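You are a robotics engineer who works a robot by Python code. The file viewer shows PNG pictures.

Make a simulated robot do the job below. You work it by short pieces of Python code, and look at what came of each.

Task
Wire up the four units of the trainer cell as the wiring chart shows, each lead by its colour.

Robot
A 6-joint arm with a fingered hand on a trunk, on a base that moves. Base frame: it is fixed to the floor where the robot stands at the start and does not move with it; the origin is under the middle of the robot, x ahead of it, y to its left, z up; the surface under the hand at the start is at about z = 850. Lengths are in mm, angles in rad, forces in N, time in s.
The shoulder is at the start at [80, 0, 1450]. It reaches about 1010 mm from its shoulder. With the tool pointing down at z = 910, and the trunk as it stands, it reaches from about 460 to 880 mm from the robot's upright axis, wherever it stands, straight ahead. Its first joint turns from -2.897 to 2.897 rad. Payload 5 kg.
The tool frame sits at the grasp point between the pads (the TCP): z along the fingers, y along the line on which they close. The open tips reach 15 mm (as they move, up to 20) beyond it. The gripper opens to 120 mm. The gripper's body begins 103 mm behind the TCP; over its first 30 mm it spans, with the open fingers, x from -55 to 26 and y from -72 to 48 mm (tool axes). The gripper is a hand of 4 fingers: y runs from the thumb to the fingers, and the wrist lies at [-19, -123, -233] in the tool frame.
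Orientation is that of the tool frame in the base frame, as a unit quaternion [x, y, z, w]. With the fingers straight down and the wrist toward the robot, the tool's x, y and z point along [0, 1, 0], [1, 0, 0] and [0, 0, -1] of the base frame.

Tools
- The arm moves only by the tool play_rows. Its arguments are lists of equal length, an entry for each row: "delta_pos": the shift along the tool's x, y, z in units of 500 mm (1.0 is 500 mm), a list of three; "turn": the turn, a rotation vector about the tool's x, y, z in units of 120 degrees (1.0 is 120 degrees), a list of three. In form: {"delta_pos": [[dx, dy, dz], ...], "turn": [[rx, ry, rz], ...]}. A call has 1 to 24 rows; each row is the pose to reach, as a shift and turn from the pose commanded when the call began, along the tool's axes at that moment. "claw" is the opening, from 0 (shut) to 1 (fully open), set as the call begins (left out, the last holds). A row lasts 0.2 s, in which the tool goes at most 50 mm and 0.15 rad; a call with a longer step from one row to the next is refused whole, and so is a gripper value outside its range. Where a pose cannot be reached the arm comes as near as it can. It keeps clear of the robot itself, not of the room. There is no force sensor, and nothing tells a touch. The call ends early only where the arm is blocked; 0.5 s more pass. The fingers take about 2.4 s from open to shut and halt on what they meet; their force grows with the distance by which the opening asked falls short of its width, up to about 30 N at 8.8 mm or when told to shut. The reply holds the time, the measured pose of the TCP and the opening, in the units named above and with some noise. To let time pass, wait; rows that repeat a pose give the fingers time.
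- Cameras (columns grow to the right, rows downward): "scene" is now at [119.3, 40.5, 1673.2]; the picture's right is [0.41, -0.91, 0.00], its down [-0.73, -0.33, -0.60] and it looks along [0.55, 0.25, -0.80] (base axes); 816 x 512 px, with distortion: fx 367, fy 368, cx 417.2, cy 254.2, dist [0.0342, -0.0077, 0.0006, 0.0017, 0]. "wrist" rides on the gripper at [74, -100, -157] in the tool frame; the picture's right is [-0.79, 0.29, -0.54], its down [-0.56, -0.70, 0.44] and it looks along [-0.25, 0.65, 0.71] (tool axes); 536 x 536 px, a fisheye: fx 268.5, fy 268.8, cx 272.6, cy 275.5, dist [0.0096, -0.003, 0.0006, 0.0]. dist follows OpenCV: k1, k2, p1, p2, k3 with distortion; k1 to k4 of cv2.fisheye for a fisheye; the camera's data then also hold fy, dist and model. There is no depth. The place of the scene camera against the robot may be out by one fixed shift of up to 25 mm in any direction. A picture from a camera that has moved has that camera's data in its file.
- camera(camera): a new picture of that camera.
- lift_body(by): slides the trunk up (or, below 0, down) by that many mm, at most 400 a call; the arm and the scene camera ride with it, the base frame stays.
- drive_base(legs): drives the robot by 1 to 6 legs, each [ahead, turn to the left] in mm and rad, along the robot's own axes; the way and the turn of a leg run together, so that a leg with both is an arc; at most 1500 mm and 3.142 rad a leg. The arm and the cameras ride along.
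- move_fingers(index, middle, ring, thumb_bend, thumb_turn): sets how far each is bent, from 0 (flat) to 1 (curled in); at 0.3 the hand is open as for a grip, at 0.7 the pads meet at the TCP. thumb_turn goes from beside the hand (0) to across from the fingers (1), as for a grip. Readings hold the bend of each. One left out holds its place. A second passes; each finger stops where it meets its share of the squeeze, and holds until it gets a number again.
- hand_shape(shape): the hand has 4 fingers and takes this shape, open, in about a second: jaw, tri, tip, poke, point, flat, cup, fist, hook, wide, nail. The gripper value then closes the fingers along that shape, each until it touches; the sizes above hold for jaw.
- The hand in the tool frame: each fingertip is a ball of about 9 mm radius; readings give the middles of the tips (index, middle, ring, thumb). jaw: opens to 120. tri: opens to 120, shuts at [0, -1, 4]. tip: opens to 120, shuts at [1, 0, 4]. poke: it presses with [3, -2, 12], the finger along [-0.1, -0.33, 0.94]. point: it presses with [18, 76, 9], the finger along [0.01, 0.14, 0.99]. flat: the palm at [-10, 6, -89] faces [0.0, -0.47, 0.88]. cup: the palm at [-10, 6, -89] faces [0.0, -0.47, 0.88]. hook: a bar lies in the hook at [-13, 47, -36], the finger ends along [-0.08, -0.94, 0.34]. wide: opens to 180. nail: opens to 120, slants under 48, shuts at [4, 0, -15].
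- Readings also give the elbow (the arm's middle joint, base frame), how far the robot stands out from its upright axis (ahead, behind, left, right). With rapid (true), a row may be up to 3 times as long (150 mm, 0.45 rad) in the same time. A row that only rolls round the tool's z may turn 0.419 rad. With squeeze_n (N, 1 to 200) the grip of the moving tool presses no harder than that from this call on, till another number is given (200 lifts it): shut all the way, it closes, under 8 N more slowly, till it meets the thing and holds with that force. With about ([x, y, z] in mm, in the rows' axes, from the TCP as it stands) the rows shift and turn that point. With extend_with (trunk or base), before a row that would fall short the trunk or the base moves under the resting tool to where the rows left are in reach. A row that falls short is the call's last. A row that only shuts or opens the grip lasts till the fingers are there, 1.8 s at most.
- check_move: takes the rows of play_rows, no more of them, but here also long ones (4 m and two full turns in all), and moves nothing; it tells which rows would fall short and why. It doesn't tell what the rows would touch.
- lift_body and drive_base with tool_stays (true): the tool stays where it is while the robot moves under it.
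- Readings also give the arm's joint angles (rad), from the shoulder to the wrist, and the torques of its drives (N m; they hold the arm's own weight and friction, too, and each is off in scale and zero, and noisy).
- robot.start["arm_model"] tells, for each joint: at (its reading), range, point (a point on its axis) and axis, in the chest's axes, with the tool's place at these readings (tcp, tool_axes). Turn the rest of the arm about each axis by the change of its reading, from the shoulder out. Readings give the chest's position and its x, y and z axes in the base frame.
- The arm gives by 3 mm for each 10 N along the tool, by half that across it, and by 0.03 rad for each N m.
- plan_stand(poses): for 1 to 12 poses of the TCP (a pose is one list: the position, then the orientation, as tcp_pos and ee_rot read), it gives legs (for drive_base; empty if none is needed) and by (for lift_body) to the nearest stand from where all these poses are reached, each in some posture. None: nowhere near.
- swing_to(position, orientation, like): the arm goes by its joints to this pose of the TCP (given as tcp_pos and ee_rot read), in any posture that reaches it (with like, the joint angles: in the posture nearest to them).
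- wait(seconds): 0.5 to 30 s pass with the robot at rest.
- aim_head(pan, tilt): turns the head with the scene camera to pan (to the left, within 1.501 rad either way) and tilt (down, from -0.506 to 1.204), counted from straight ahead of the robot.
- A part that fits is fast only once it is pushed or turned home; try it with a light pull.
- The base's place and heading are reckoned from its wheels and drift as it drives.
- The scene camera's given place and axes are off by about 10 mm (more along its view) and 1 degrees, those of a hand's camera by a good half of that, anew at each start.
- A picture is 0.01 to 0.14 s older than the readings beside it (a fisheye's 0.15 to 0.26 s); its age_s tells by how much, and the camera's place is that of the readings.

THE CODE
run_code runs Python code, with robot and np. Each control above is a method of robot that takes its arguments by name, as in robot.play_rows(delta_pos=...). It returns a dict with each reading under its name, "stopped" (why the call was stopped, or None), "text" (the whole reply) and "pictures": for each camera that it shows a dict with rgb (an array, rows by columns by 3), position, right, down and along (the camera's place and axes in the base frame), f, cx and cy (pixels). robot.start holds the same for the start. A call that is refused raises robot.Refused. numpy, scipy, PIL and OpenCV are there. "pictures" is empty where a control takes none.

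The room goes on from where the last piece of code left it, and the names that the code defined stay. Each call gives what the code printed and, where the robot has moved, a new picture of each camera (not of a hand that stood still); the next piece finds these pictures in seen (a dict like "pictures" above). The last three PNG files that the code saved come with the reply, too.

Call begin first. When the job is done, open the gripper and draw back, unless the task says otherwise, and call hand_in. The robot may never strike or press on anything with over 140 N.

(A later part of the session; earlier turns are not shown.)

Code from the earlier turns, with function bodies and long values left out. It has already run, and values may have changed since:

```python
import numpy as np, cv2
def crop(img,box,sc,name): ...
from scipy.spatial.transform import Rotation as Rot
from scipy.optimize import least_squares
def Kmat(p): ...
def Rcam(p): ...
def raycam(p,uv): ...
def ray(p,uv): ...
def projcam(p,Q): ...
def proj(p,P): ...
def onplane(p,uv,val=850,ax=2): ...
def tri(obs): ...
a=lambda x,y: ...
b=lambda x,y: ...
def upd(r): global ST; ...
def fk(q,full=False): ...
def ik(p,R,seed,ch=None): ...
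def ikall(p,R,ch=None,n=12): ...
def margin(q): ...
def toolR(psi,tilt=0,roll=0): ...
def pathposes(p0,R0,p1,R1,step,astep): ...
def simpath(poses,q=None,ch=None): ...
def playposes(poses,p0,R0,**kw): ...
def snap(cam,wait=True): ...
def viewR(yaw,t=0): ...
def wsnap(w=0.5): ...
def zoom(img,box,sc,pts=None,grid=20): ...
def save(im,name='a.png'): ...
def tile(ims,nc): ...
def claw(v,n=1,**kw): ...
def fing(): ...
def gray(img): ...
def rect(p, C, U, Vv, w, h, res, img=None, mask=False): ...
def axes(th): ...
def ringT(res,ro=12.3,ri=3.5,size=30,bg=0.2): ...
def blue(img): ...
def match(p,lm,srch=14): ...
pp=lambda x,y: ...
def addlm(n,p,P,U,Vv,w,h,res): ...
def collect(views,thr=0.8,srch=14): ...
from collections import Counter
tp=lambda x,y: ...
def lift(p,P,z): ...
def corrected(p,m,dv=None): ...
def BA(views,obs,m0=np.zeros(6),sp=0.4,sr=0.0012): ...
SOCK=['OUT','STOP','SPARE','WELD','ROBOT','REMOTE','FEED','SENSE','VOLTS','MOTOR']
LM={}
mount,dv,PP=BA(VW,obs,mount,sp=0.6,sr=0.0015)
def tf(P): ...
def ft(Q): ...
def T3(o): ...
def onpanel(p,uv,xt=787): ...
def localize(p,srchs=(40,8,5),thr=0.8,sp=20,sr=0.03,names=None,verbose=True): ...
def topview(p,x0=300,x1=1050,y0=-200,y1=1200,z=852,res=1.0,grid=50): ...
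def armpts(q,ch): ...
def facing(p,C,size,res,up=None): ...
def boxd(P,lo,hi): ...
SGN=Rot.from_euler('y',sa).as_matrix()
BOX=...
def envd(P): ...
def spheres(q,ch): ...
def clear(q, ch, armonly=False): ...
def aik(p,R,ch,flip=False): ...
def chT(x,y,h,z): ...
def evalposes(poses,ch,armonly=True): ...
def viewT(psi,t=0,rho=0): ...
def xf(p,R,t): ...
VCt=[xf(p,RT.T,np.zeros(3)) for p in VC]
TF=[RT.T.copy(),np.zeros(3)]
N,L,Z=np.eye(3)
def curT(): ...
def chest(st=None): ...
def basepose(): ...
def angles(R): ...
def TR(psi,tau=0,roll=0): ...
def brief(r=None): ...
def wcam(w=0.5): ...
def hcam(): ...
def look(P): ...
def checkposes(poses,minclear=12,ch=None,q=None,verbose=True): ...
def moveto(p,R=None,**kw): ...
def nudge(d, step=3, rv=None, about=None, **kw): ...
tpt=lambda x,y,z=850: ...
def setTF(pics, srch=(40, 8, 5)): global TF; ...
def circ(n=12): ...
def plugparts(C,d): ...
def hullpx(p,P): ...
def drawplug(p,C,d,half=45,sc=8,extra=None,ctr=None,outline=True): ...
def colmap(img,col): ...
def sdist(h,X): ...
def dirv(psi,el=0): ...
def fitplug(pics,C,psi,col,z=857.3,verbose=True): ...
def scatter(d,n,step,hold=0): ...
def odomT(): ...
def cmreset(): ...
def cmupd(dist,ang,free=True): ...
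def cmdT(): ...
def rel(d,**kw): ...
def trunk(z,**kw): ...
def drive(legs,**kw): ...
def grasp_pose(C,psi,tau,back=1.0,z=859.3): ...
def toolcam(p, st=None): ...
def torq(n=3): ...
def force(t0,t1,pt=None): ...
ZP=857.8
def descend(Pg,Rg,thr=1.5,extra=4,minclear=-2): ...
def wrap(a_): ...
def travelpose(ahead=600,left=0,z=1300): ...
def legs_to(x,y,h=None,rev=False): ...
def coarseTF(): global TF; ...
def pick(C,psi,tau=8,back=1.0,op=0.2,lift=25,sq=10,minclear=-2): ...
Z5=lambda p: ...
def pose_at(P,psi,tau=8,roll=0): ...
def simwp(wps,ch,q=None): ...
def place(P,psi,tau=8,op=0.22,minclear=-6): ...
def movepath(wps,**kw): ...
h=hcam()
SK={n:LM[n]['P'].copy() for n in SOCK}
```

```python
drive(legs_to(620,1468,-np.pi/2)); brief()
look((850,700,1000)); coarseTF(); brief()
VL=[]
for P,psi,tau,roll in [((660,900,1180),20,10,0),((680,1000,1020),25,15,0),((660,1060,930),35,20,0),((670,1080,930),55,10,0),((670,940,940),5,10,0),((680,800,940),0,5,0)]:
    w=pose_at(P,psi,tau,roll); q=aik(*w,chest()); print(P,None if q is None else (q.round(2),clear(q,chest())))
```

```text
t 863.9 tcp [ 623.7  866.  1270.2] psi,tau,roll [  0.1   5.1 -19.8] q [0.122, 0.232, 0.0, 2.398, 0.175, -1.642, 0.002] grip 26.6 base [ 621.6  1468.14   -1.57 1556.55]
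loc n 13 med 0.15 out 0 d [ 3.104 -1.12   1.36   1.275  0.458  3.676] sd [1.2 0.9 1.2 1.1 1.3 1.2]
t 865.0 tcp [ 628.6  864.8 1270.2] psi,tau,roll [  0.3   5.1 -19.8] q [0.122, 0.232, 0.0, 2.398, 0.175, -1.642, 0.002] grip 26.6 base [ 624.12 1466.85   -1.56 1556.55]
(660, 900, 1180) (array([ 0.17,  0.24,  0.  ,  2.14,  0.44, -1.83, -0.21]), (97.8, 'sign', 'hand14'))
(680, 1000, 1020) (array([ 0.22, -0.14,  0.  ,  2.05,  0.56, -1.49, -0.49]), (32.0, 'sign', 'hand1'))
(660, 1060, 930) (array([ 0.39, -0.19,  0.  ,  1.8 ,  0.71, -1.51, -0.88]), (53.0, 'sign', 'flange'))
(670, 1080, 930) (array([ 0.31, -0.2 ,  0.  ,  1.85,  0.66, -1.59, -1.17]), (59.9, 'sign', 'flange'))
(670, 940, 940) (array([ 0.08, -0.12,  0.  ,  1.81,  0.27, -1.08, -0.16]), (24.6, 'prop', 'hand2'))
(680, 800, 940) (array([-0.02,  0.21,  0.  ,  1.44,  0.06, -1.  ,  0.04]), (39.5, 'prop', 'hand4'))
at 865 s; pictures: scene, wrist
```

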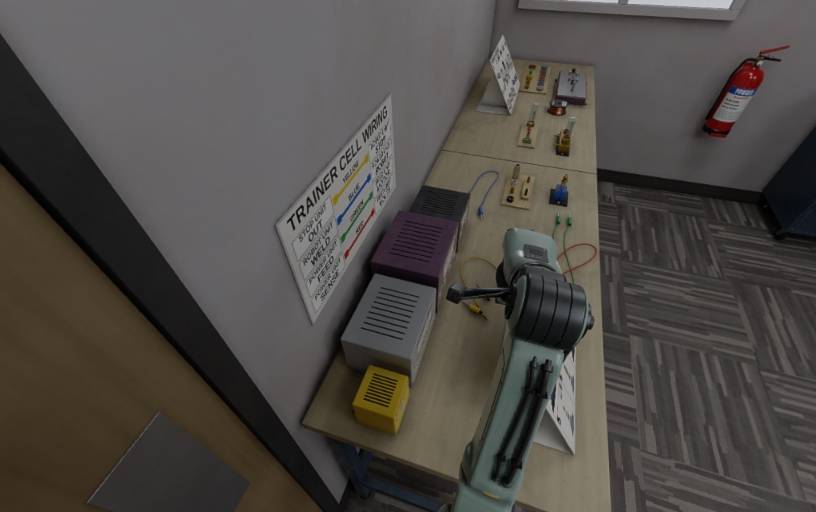

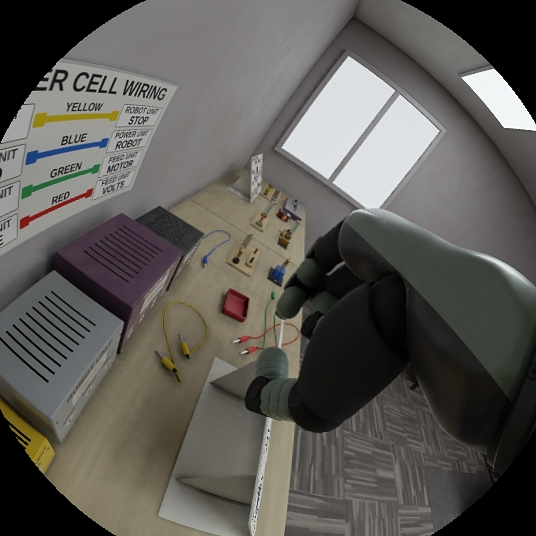

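```python
for P,psi,tau,roll in [((690,950,1150),20,10,0),((690,1010,1020),25,12,0),((660,1060,930),35,20,0),((670,1070,930),55,10,0),((690,1000,930),20,10,0),((690,900,940),5,10,0),((690,790,940),0,5,0)]:
    moveto(*pose_at(P,psi,tau,roll),step=25); VL.append(wcam())
brief()
save(tile([p['rgb'] for p in VL[1:]],3))
```

```text
t 880.9 tcp [687.1 788.3 924.1] psi,tau,roll [ 0.1  5.  -0. ] q [-0.042, 0.243, 0.0, 1.396, 0.051, -0.988, 0.063] grip 26.6 base [ 624.22 1466.84   -1.56 1556.55]
at 881 s; pictures: scene, wrist, a.png
```

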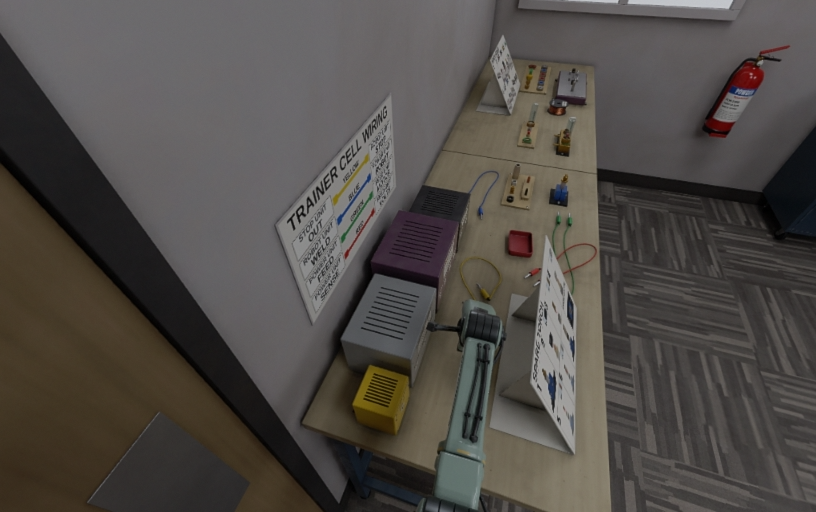

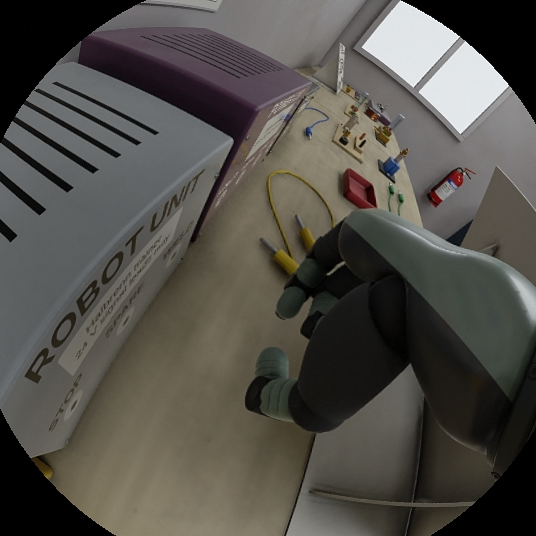

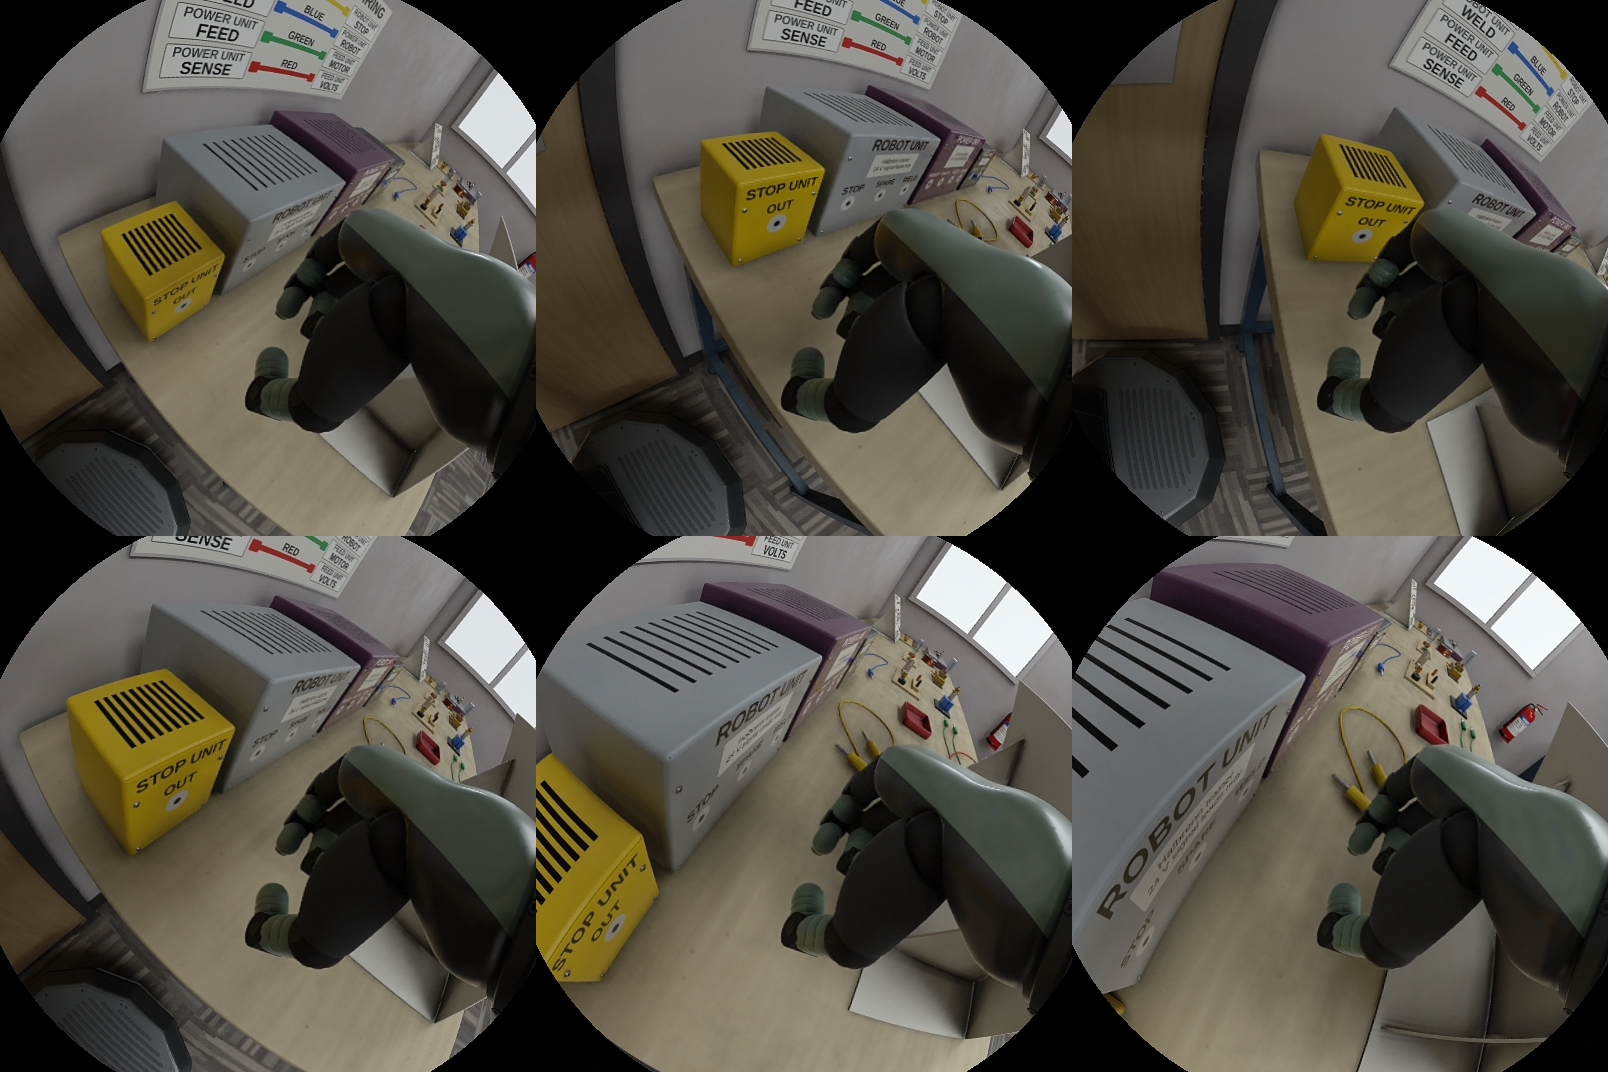

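```python
VLc=setTF(VL[:5],(12,5)); brief()
save(tile([rect(p,np.array([787,900,925.]),-L,-Z,380,170,0.45) for p in VLc[1:5]],2))
save(tile([rect(VLc[1],np.array([880,900,1003.5]),-L,-N,380,230,0.45),rect(VLc[4],np.array([880,900,1003.5]),-L,-N,380,230,0.45),rect(VLc[1],np.array([880,900,963.]),-L,-N,380,230,0.45),rect(VLc[4],np.array([880,900,963.]),-L,-N,380,230,0.45)],2),'b.png')
```

```text
too few 0
too few 0
too few 0
too few 0
too few 0
numpy/_core/fromnumeric.py:3860: RuntimeWarning: Mean of empty slice.
  return _methods._mean(a, axis=axis, dtype=dtype,
numpy/_core/_methods.py:144: RuntimeWarning: invalid value encountered in scalar divide
  ret = ret.dtype.type(ret / rcount)
Traceback (most recent call last):
  File "code69", line 2, in <module>
    VLc=setTF(VL[:5],(12,5)); brief()
  File "code25", line 25, in setTF
    x0=np.zeros(6+6*len(ob)); x0[5]=np.mean(dth,0)[2]*1e3; x0[:2]=np.mean([q['position']-p['position'] for p,q in zip(pics,qs) if q is not None],0)[:2]
                                    ~~~~~~~~~~~~~~^^^
IndexError: invalid index to scalar variable.
at 881 s; pictures: none, as the robot has not moved
```

```python
save(tile([zoom(p['rgb'],(100,60,460,330),2,proj(p,np.array([SK[n] for n in SK]))) for p in VL[1:5]],2))
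print(mount,TF,VL[2]['position'],VL[2]['st']['tcp_pos'],VL[2]['raw']['position'])
print(match(VL[2],LM['OUT'],12),match(VL[2],LM['c3'],30))
```

```text
[ 2.735 -4.523  3.55   0.007 -0.003 -0.002] [array([[ 0.992,  0.129,  0.001],
       [-0.129,  0.992, -0.001],
       [-0.001,  0.001,  1.   ]]), array([-31.771, -13.313,  -0.592])] [ 616.813 1143.011 1084.437] [545.4, 1155.6, 909.4] [ 489.  1237.  1083.2]
None (array([269.217,  33.051]), 0.9512731432914734, array([1022.027,  842.54 , 1086.982]))
at 881 s; pictures: a.png
```

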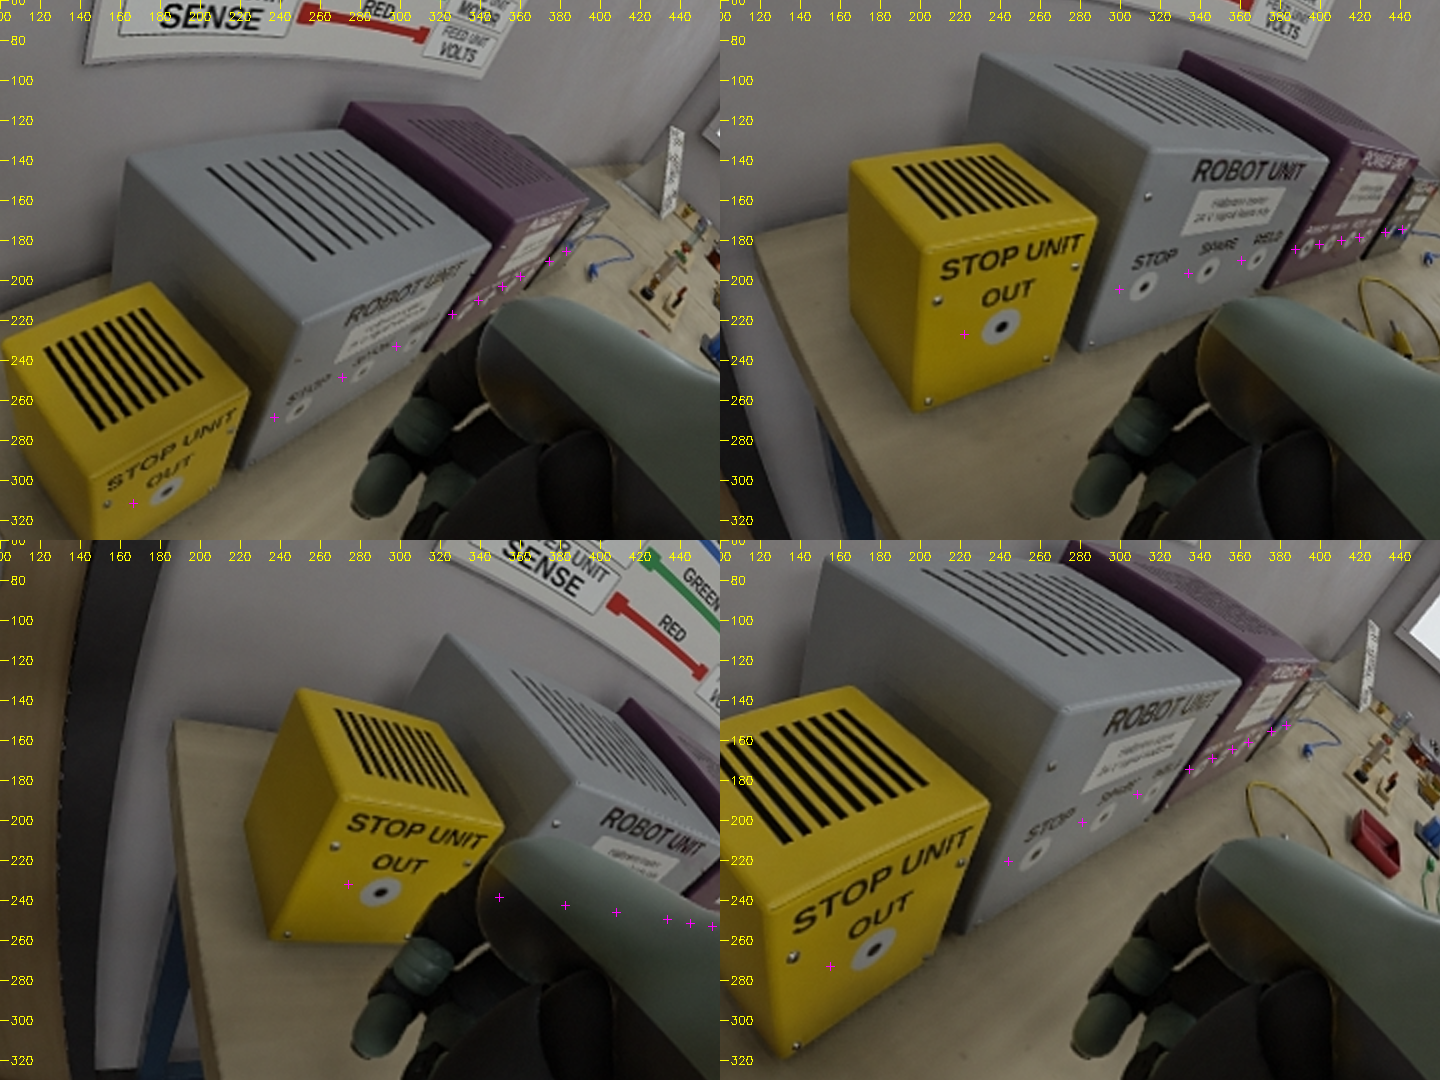

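```python
VLc=setTF(VL[:5],(40,10,5)); brief()
save(tile([rect(p,np.array([787,900,925.]),-L,-Z,380,170,0.45) for p in VLc[1:5]],2))
save(tile([rect(VLc[1],np.array([880,900,1003.5]),-L,-N,380,230,0.45),rect(VLc[4],np.array([880,900,1003.5]),-L,-N,380,230,0.45),rect(VLc[1],np.array([880,900,963.]),-L,-N,380,230,0.45),rect(VLc[4],np.array([880,900,963.]),-L,-N,380,230,0.45)],2),'b.png')
```

```text
loc n 12 med 0.06 out 0 d [ 2.7   20.253  0.02   0.937  1.173 -1.483] sd [0.7 0.3 0.5 0.6 1.7 1. ]
loc n 13 med 0.12 out 0 d [ 4.077 20.464  0.576  0.378 -1.614 -0.864] sd [0.3 0.3 0.4 0.7 1.  0.7]
loc n 19 med 0.12 out 0 d [ 2.805 21.809  0.157  0.106 -0.11  -1.976] sd [0.3 0.2 0.4 0.6 0.7 0.5]
loc n 14 med 0.1 out 0 d [ 4.2   19.639  0.757  0.456 -0.486 -2.259] sd [0.3 0.2 0.4 0.6 0.7 0.5]
loc n 10 med 0.12 out 0 d [ 4.269 20.339  0.233 -1.05   0.517 -1.866] sd [0.4 0.2 0.4 1.1 1.2 0.7]
TF step [ 3.705 20.464  0.344  0.175 -0.123 -1.891] per view [[-0.6, -0.0, -0.2, 0.7, 1.7, -0.0], [0.4, 0.0, 0.3, 0.1, -1.3, 0.9], [-0.7, 1.1, -0.3, -0.3, 0.1, -0.3], [0.4, -0.8, 0.3, 0.2, -0.5, -0.5], [0.4, -0.1, 0.1, -0.7, 0.4, 0.2]]
t 880.9 tcp [690.3 808.8 924.4] psi,tau,roll [ 0.  5. -0.] q [-0.042, 0.243, 0.0, 1.396, 0.051, -0.988, 0.063] grip 26.6 base [ 628.54 1487.3    -1.57 1556.95]
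at 881 s; pictures: a.png, b.png
```

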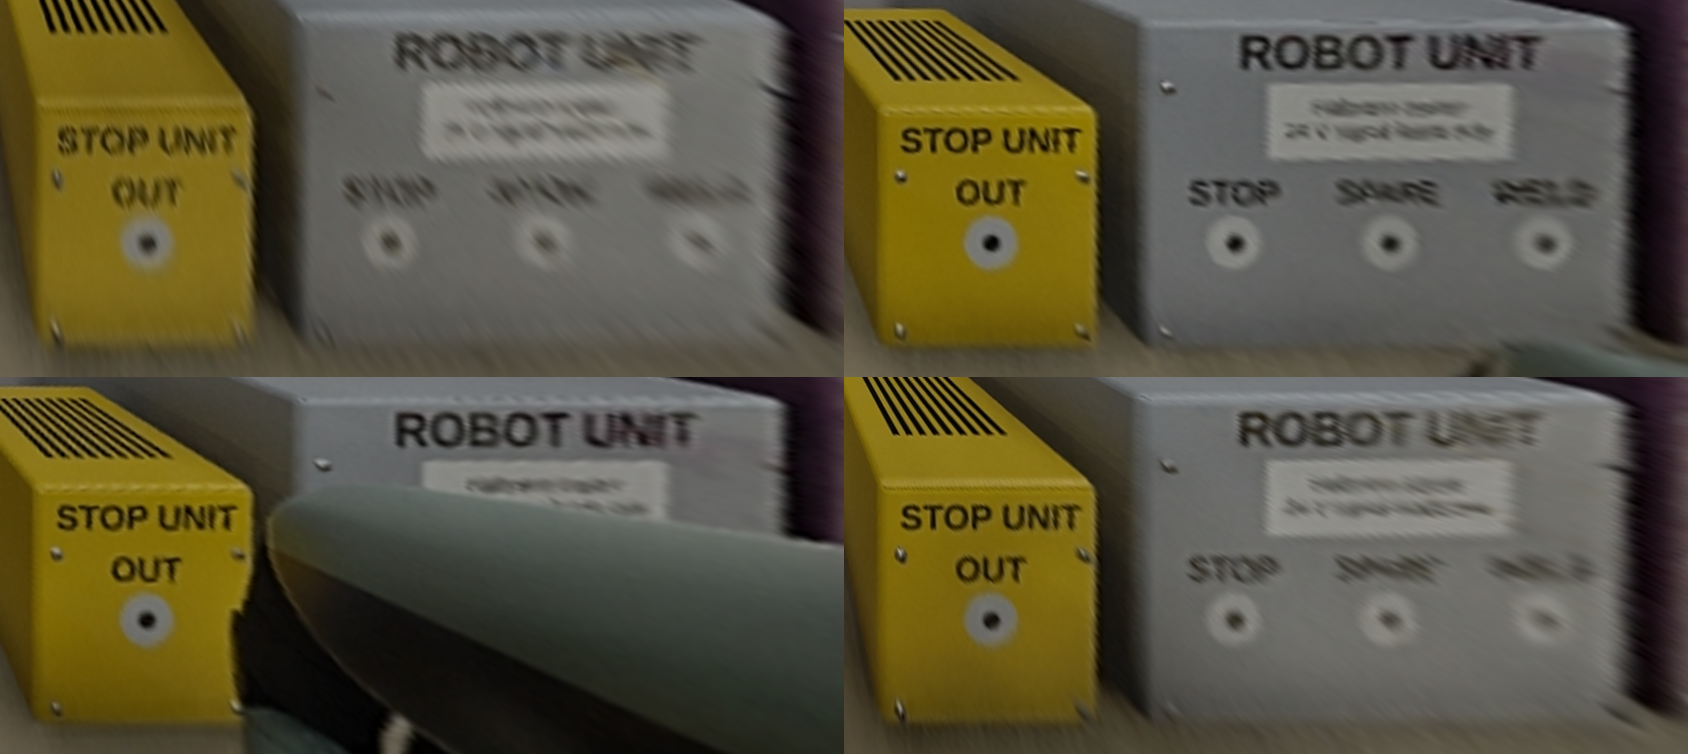

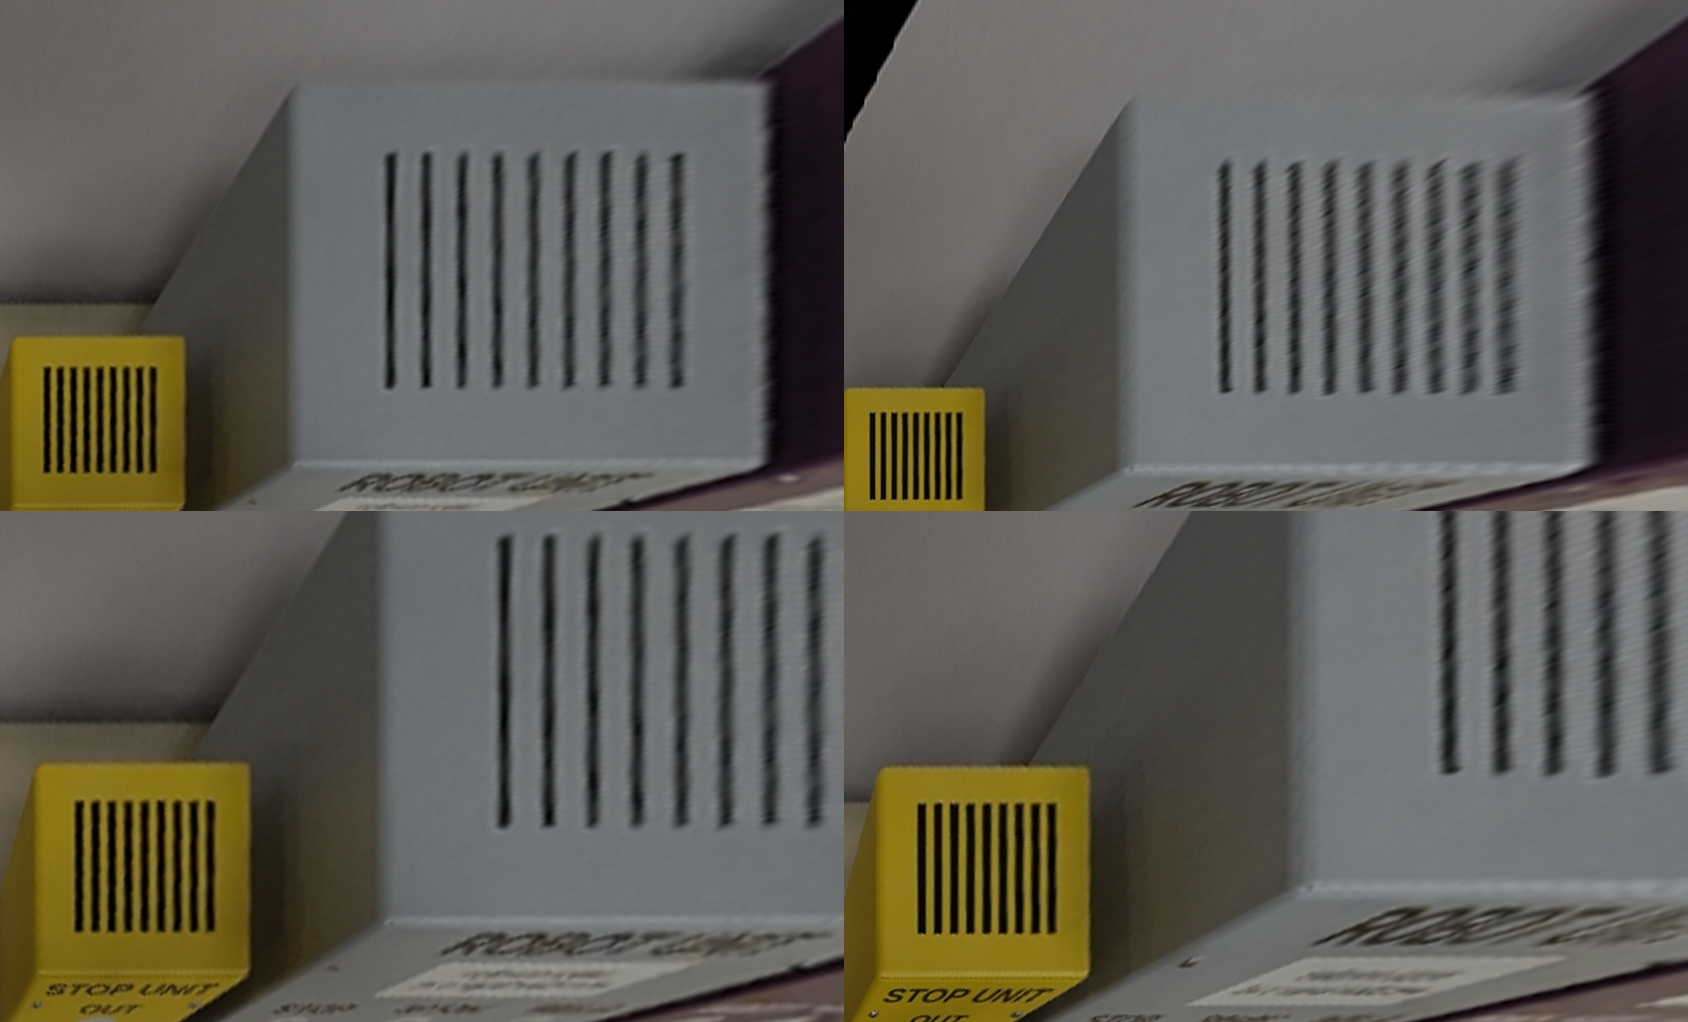

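```python
def addlm(n,p,P,U,Vv,w,h,res):
    LM[n]=dict(P=np.array(P,float),U=U,V=Vv,res=res,T=cv2.GaussianBlur(gray(rect(p,np.array(P,float),U,Vv,w,h,res)),(0,0),0.5),new=True)
fp=lambda x,y:np.array([787,900-(x-421.5)*0.45,925-(y-188)*0.45])
for n,v,x,y,w,h in [('tS1',3,100,140,46,18),('tS2',3,197,140,42,18),('tOUT',3,147,192,42,18),('tSTOP',2,390,192,50,18),('tSPARE',2,544,192,54,18),('tWELD',2,700,192,54,18),('tROBOT',2,475,53,80,22),('tRUNIT',2,628,53,66,22),('lROBOT',2,545,121,120,42)]:
    addlm(n,VLc[v],fp(x,y),-L,-Z,w,h,0.6)
tq=lambda x,y,z:np.array([880-(y-255)*0.45,900-(x-421.5)*0.45,z])
for n,x,y,z,w,h in [('vS_f',145,420,963,78,24),('vS_b',145,290,963,78,24),('vR_fl',405,388,1003.5,52,30),('vR_fr',660,388,1003.5,52,30),('vR_bl',405,153,1003.5,52,30),('vR_br',660,153,1003.5,52,30)]:
    addlm(n,VLc[1],tq(x,y,z),-L,-N,w,h,0.7)
save(tile([rect(VCt[i],np.array([890,500,z]),-L,-N,460,240,0.6) for i in (2,14) for z in (1019.,990.)],2))
def refine(pics,srch=7,thr=0.85,sp=0.5,sr=1.2):
    ob=[(i,n,m[0]) for i,p in enumerate(pics) for n,lm in LM.items() for m in [match(p,lm,srch)] if m and m[1]>thr]
    cnt=Counter(o[1] for o in ob); names=[n for n in LM if cnt[n]>=2]; ni={n:k for k,n in enumerate(names)}; nv=len(pics)
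    byv=[([ni[o[1]] for o in ob if o[0]==i and o[1] in ni],np.array([o[2] for o in ob if o[0]==i and o[1] in ni])) for i in range(nv)]
    P0=np.array([LM[n]['P'] for n in names]); sd=np.array([8 if LM[n].get('new') else 0.5 for n in names])[:,None]
    s6=np.array([1,1,1,1e-3,1e-3,1e-3])
    def f(x):
        dv=x[:6*nv].reshape(nv,6);dP=x[6*nv:].reshape(-1,3)
        r=[((proj(corrected(pics[i],np.zeros(6),dv[i]*s6),(P0+dP)[ix])-uv)/0.15).ravel() for i,(ix,uv) in enumerate(byv) if len(ix)]
        return np.concatenate(r+[(dv[:,:3]/sp).ravel(),(dv[:,3:]/sr).ravel(),(dP/sd).ravel()])
    o=least_squares(f,np.zeros(6*nv+3*len(names)),loss='soft_l1',f_scale=1.5,max_nfev=15)
    dP=o.x[6*nv:].reshape(-1,3)
    for n,d in zip(names,dP):
        if LM[n].get('new') or n in SOCK: print(n,cnt[n],(LM[n]['P']+d).round(1),d.round(1))
        LM[n]['P']=LM[n]['P']+d; LM[n].pop('new',None)
    return [corrected(p,np.zeros(6),d*s6) for p,d in zip(pics,o.x[:6*nv].reshape(nv,6))]
allv=refine(VLc+[VCt[i] for i in (0,1,2,3,7,8,12,13,14)])
print([n for n in LM if LM[n].get('new')])
```

```text
OUT 7 [ 787.2 1023.4  900.1] [-0.1 -0.1  0.1]
STOP 7 [787.  913.8 900.3] [ 0.3  0.4 -0.4]
SPARE 8 [787.  843.9 900.1] [ 0.2  0.1 -0.1]
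WELD 10 [787.  774.2 900.1] [-0. -0.  0.]
ROBOT 10 [787.1 679.6 899.9] [ 0.1  0.  -0. ]
REMOTE 10 [787.  624.7 899.9] [-0.  -0.   0.1]
FEED 9 [787.  564.9 899.8] [ 0.  -0.   0.1]
SENSE 9 [787.1 510.  899.7] [ 0.1 -0.   0. ]
VOLTS 8 [787.1 405.2 899.5] [ 0. -0.  0.]
MOTOR 6 [787.1 325.3 899.4] [ 0. -0. -0.]
tROBOT 5 [787.2 875.5 985.5] [ 0.2 -0.5 -0.2]
tRUNIT 8 [787.2 806.6 985.6] [ 0.2 -0.5 -0.2]
lROBOT 11 [787.2 843.8 954.9] [ 0.2 -0.6 -0.2]
tS1 4 [ 787.  1044.5  946.5] [ 0.  -0.2 -0.1]
tS2 4 [ 787.1 1000.6  946.5] [ 0.1 -0.4 -0.1]
tOUT 4 [ 787.1 1023.2  923.1] [ 0.1 -0.3 -0.1]
tSTOP 2 [787.1 913.9 923. ] [ 0.1 -0.3 -0.2]
tSPARE 8 [787.3 844.4 922.7] [ 0.3 -0.5 -0.5]
tWELD 5 [787.2 773.8 922.8] [ 0.2 -0.8 -0.4]
vS_f 6 [ 807.3 1023.   960.2] [ 1.6 -1.4 -2.8]
vS_b 6 [ 866.7 1023.1  960.3] [ 2.4 -1.3 -2.7]
vR_fl 5 [823.1 902.4 999.8] [ 3.  -5.1 -3.7]
vR_fr 3 [ 822.8  785.4 1000. ] [ 2.6 -7.3 -3.5]
vR_bl 4 [930.9 902.8 999.9] [ 5.  -4.6 -3.6]
vR_br 3 [ 930.7  785.6 1000.1] [ 4.8 -7.  -3.4]
[]
at 881 s; pictures: a.png
```

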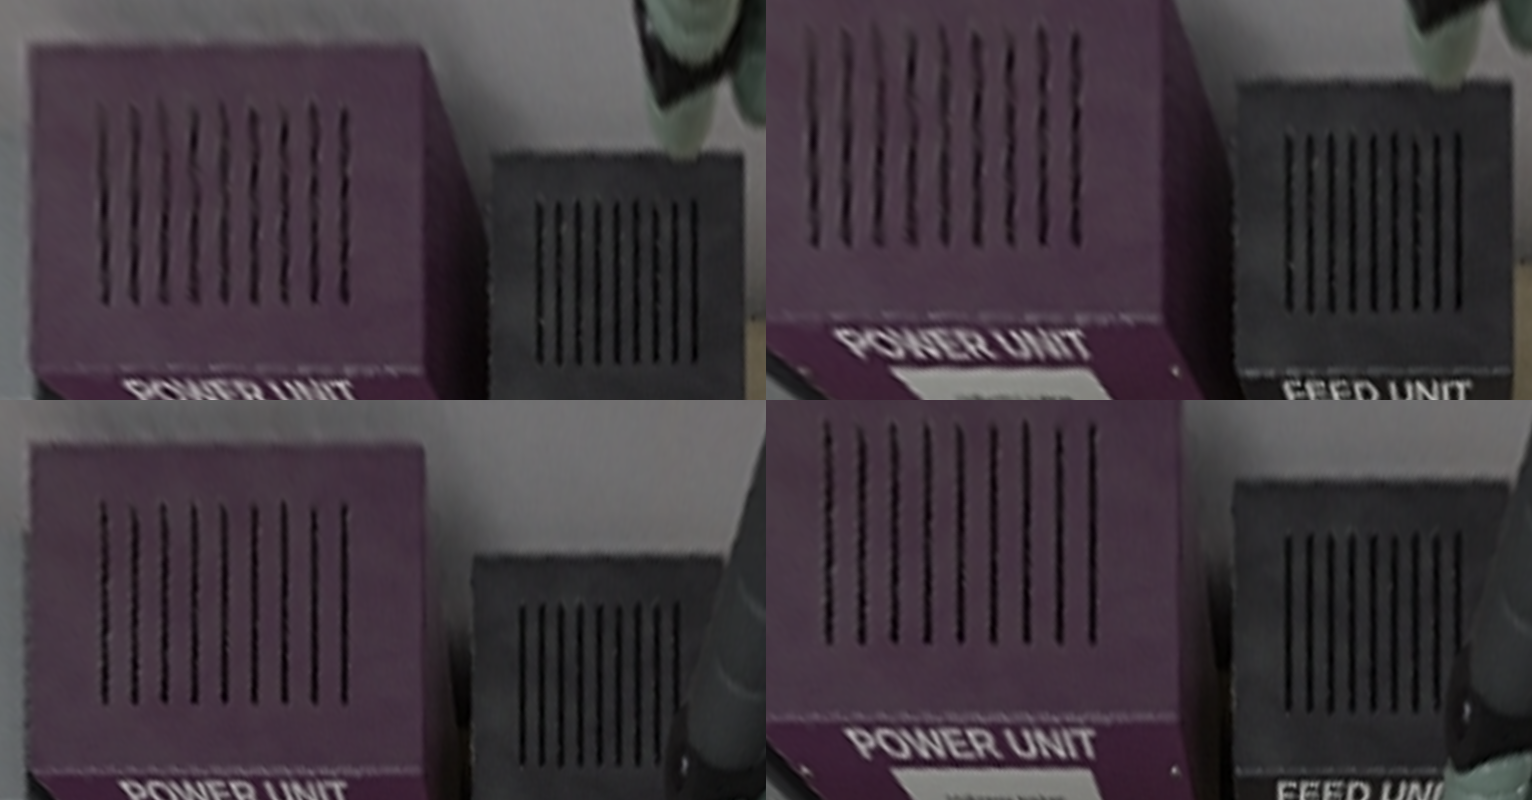

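```python
for n in ['vR_fl','vR_fr','vR_bl','vR_br']:
    addlm(n,allv[1],LM[n]['P'],-L,-N,52,30,0.7); LM[n].pop('new')
for n in ['vS_f','vS_b']:
    addlm(n,allv[4],LM[n]['P'],-L,-N,78,24,0.6); LM[n].pop('new')
tq=lambda x,y,z:np.array([890-(y-199.5)*0.6,500-(x-382.5)*0.6,z])
for n,x,y,z,w,h in [('vP_fl',118,303,1019,56,30),('vP_fr',331,303,1019,56,30),('vP_bl',118,105,1019,56,30),('vP_br',331,105,1019,56,30)]: addlm(n,allv[13],tq(x,y,z),-L,-N,w,h,0.7)
for n,x,y,z,w,h in [('vF_f',608,312,990,124,28),('vF_b',608,134,990,124,28)]: addlm(n,allv[7],tq(x,y,z),-L,-N,w,h,0.7)
_=refine([VCt[i] for i in (0,1,2,3,4,5,6,7,9,10,11,12,13,14)]+allv[:3],srch=6,thr=0.8)
for n in SOCK: SK[n]=LM[n]['P'].copy(); SK[n][0]=787.05
moveto(*pose_at((690,800,1170),0,5,-5),step=30); trunk(1335); brief()
moveto(*pose_at((675,700,940),-20,8),step=20); pA=wcam()
moveto(*pose_at((650,625,915),-40,8),step=20); pB=wcam(); brief()
save(tile([topview(p,560,800,420,780,854,0.3) for p in (pA,pB)],1))
```

```text
OUT 9 [ 787.2 1023.5  900.1] [ 0.1  0.1 -0. ]
STOP 9 [787.1 913.9 900.2] [ 0.1  0.  -0.1]
SPARE 9 [787.  844.  900.1] [ 0.1  0.1 -0. ]
WELD 10 [787.  774.2 900.1] [ 0.1  0.  -0. ]
ROBOT 11 [787.1 679.6 899.9] [ 0.  0. -0.]
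REMOTE 11 [787.  624.6 899.9] [ 0. -0.  0.]
FEED 13 [787.  564.8 899.8] [-0. -0.  0.]
SENSE 14 [787.  509.9 899.7] [-0.1 -0.1  0.1]
VOLTS 13 [787.1 405.2 899.5] [-0. -0.  0.]
MOTOR 11 [787.1 325.3 899.5] [ 0.  -0.   0.1]
vP_fl 8 [ 827.5  658.3 1019.4] [-0.4 -0.4  0.4]
vP_fr 11 [ 827.6  530.8 1019.2] [-0.3 -0.1  0.2]
vP_bl 5 [ 946.   658.1 1019.6] [-0.7 -0.6  0.6]
vP_br 7 [ 945.4  530.4 1019.4] [-1.3 -0.5  0.4]
vF_f 8 [822.6 364.8 989.3] [ 0.1  0.1 -0.7]
vF_b 10 [930.7 364.6 989.4] [ 1.4 -0.1 -0.6]
t 887.0 tcp [688.1 800.7 934.6] psi,tau,roll [-0.   4.7 -4.8] q [-0.04, 0.356, 0.0, 1.901, 0.037, -1.524, 0.08] grip 26.6 base [ 627.58 1488.25   -1.57 1336.55]
check BAD (5.1, 'prop', 'hand4') margin 0.60 jump 0.12 [-0.09  0.8   0.    1.02 -0.37 -1.28  0.85]
Traceback (most recent call last):
  File "code73", line 13, in <module>
    moveto(*pose_at((650,625,915),-40,8),step=20); pB=wcam(); brief()
    ~~~~~~^^^^^^^^^^^^^^^^^^^^^^^^^^^^^^^^^^^^^^^
  File "code24", line 53, in moveto
    def moveto(p,R=None,**kw): return movepath([(p,R)],**kw)
                                      ~~~~~~~~^^^^^^^^^^^^^^
  File "code58", line 5, in movepath
    if not ok and not kw.get('dry'): raise RuntimeError('move not done')
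                                     ^^^^^^^^^^^^^^^^^^^^^^^^^^^^^^^^^^^
RuntimeError: move not done
at 889 s; pictures: scene, wrist
```

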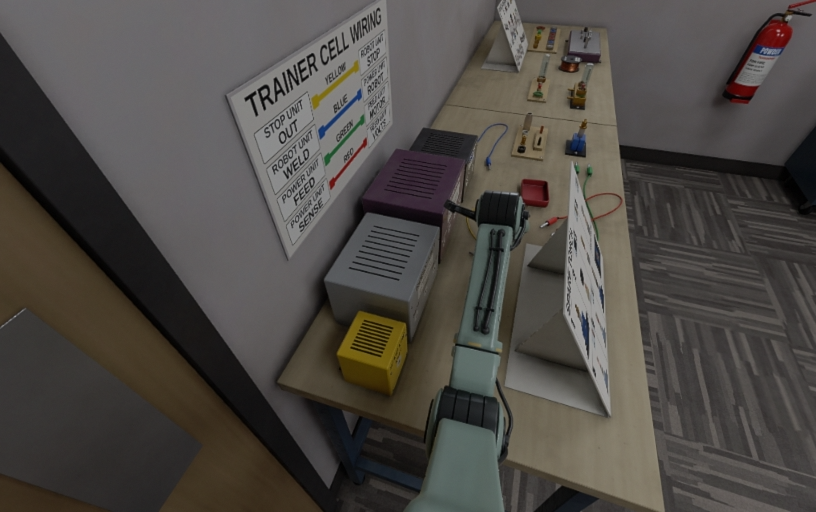

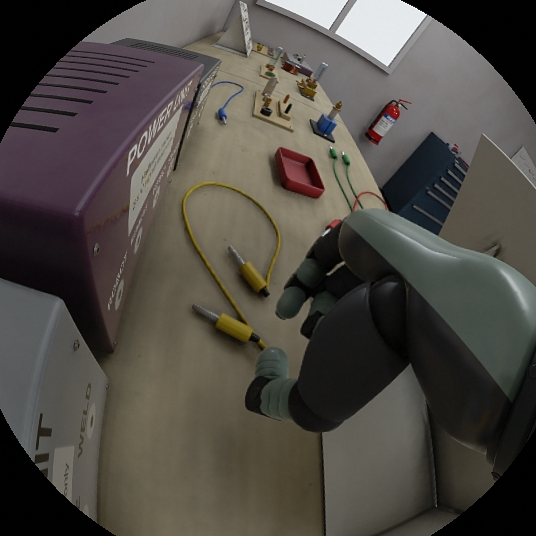

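```python
g=onplane(VCt[13],(118,206),853); print('prop foot',g)
d=ray(VCt[13],(111,110));o=VCt[13]['position'];print('edge',o+d*(g[1]-o[1])/d[1])
d=ray(pA,(497,247));o=pA['position'];print('apex',o+d*(g[1]-o[1])/d[1])
print('far prop',onplane(VCt[13],(124,131),853))
BOX.pop('prop',None)
pa_=-np.arctan2(575-505,1050-852); PRP=Rot.from_euler('y',pa_).as_matrix()
def envd(P):
    o={k:boxd(P,*v) for k,v in BOX.items()}
    o['sign']=boxd((P-[392,0,852])@SGN,(-2,568,0),(6,991,303))
    Q=(P-[575,0,852])@PRP
    o['prop']=np.minimum(boxd(Q,(-60,645,0),(0,660,215)),boxd(Q,(-60,900,0),(0,915,215)))
    return o
moveto(*pose_at((650,630,915),-40,8),step=20); pB=wcam(); brief()
save(tile([topview(p,560,800,420,780,854,0.3) for p in (pA,pB)],1))
```

```text
prop foot [574.298 654.789 853.   ]
edge [ 523.172  654.789 1026.637]
apex [ 518.067  654.789 1055.014]
far prop [573.721 910.122 853.   ]
t 891.2 tcp [649.6 632.1 898.4] psi,tau,roll [-39.9   8.    0.1] q [-0.087, 0.778, 0.0, 1.061, -0.37, -1.292, 0.838] grip 26.6 base [ 627.61 1488.45   -1.57 1336.55]
at 891 s; pictures: scene, wrist, a.png
```

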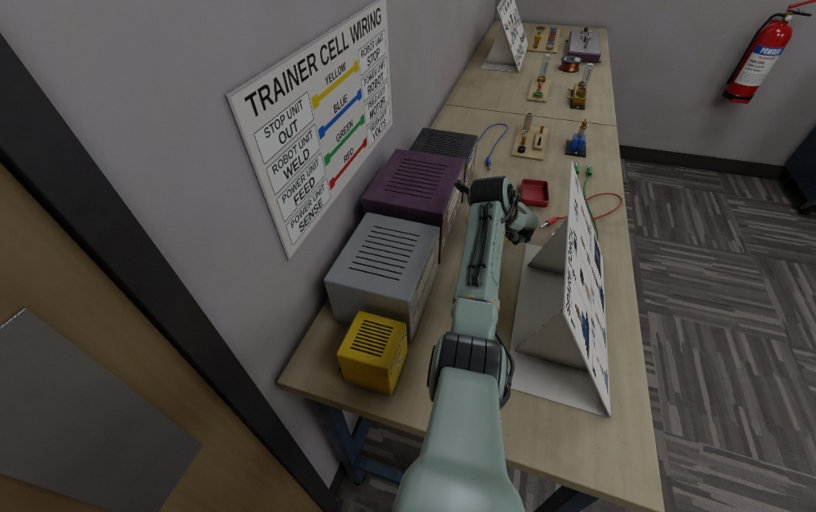

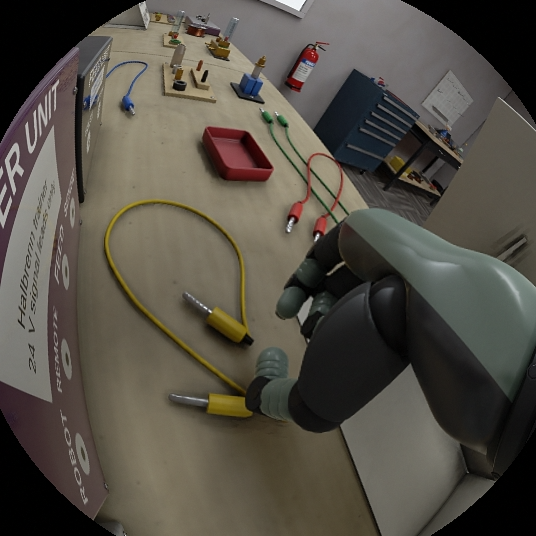

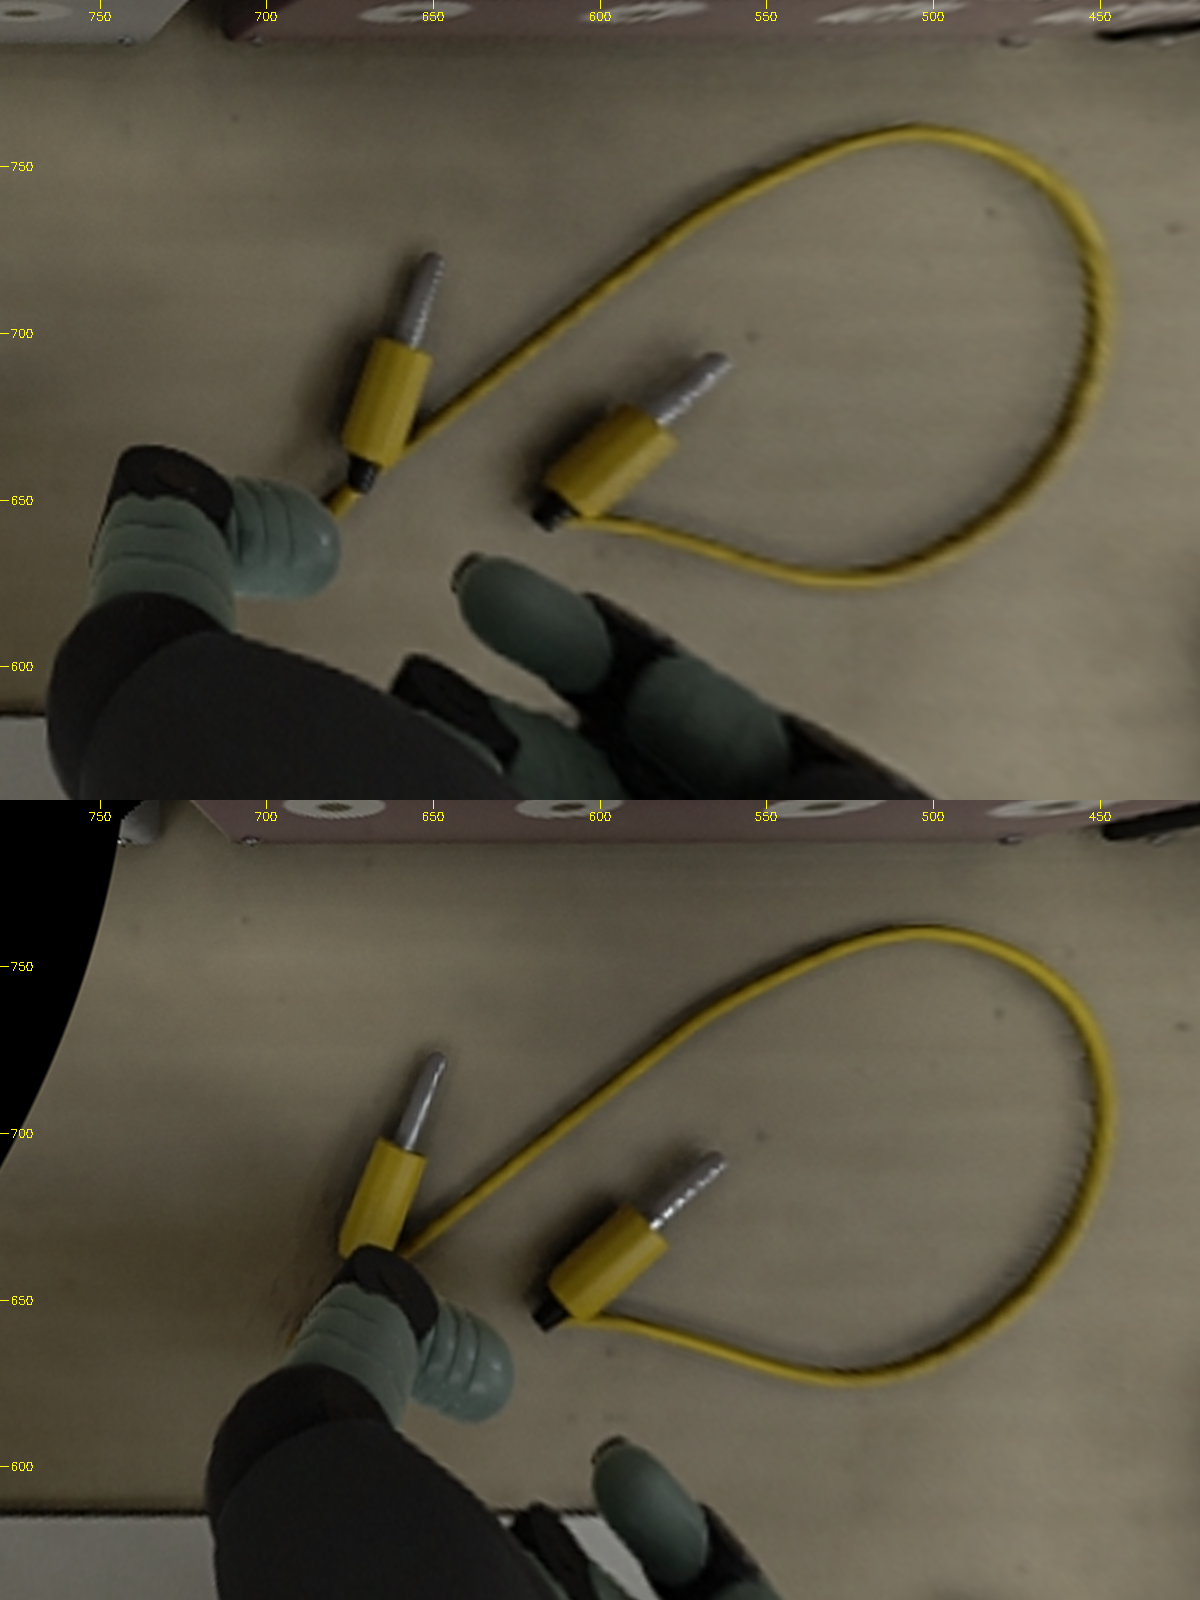

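```python
pBl=localize(pB,(5,4),sp=0.8,sr=0.002)
C1,p1=fitplug([pB],(661,601),-46,'y',z=ZP)
print(evalposes([grasp_pose(C1,p1,8,back=-6,z=858)],chest(),False)[:2])
claw(0.185,n=2)
pick(C1,p1,8,back=-6,op=0.2,lift=50); brief()
```

```text
loc n 8 med 0.13 out 0 d [ 0.536  1.403  0.861  4.188  1.432 -1.088] sd [0.1 0.2 0.2 0.9 0.9 0.5]
plug y [662.2 600.  -46.1] rms 0.22
((-3.8, 'power', 'hand15'), np.float64(0.17783286244456864))
check BAD (-2.4, 'power', 'hand15') margin 0.34 jump 0.03 [-0.13  0.96  0.    0.59 -0.49 -1.09  1.11]
Traceback (most recent call last):
  File "code75", line 6, in <module>
    pick(C1,p1,8,back=-6,op=0.2,lift=50); brief()
    ~~~~^^^^^^^^^^^^^^^^^^^^^^^^^^^^^^^^
  File "code53", line 6, in pick
    if not moveto(Pg+[0,0,18],Rg,step=8,minclear=minclear): return False
           ~~~~~~^^^^^^^^^^^^^^^^^^^^^^^^^^^^^^^^^^^^^^^^^
  File "code24", line 53, in moveto
    def moveto(p,R=None,**kw): return movepath([(p,R)],**kw)
                                      ~~~~~~~~^^^^^^^^^^^^^^
  File "code58", line 5, in movepath
    if not ok and not kw.get('dry'): raise RuntimeError('move not done')
                                     ^^^^^^^^^^^^^^^^^^^^^^^^^^^^^^^^^^^
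RuntimeError: move not done
at 893 s; pictures: scene, wrist
```

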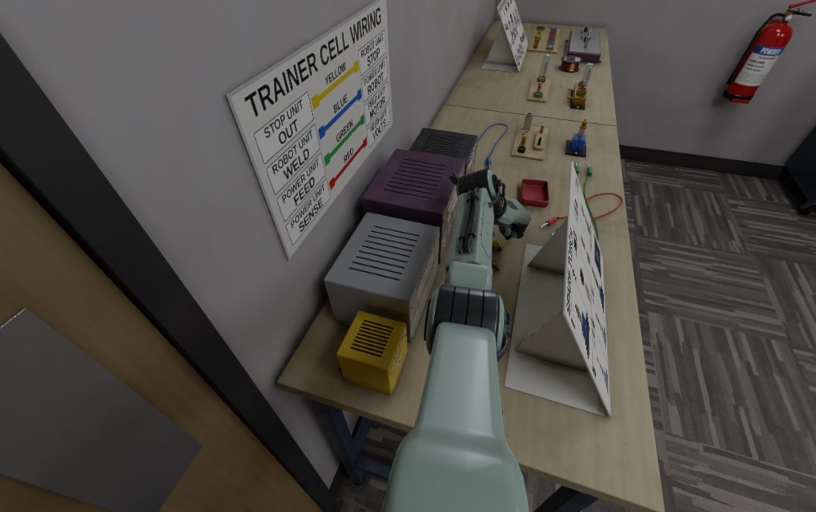

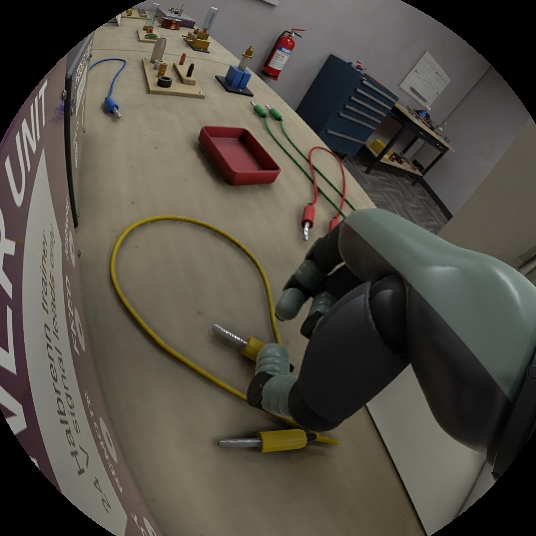

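```python
print(evalposes([grasp_pose(C1,-39,13,back=-6,z=858)],chest(),False)[:2])
moveto(*pose_at((655,605,905),-39,13),step=10,minclear=0)
pick(C1+[0,1,0],-39,13,back=-5.5,op=0.2,lift=50); brief()
```

```text
((7.2, 'table', 'hand8'), np.float64(0.4175092580120456))
  touch: ball z 859.6 F [-0.5 -0.   1.8] xy err [-0.1 -1.5]
nail 10.6 [0.74, 0.99, 1.0, 0.48, 1.0] [[4.6, 13.3, -14.3], [-11.0, -4.0, -66.5], [-33.6, -6.7, -75.1], [2.4, -18.2, -16.6]]
t 910.5 tcp [665.7 596.3 891.1] psi,tau,roll [-39.   13.2  -0. ] q [-0.082, 0.85, 0.0, 0.887, -0.323, -1.131, 0.89] grip 10.6 base [ 627.58 1488.25   -1.57 1336.55]
at 911 s; pictures: scene, wrist, pick.png
```

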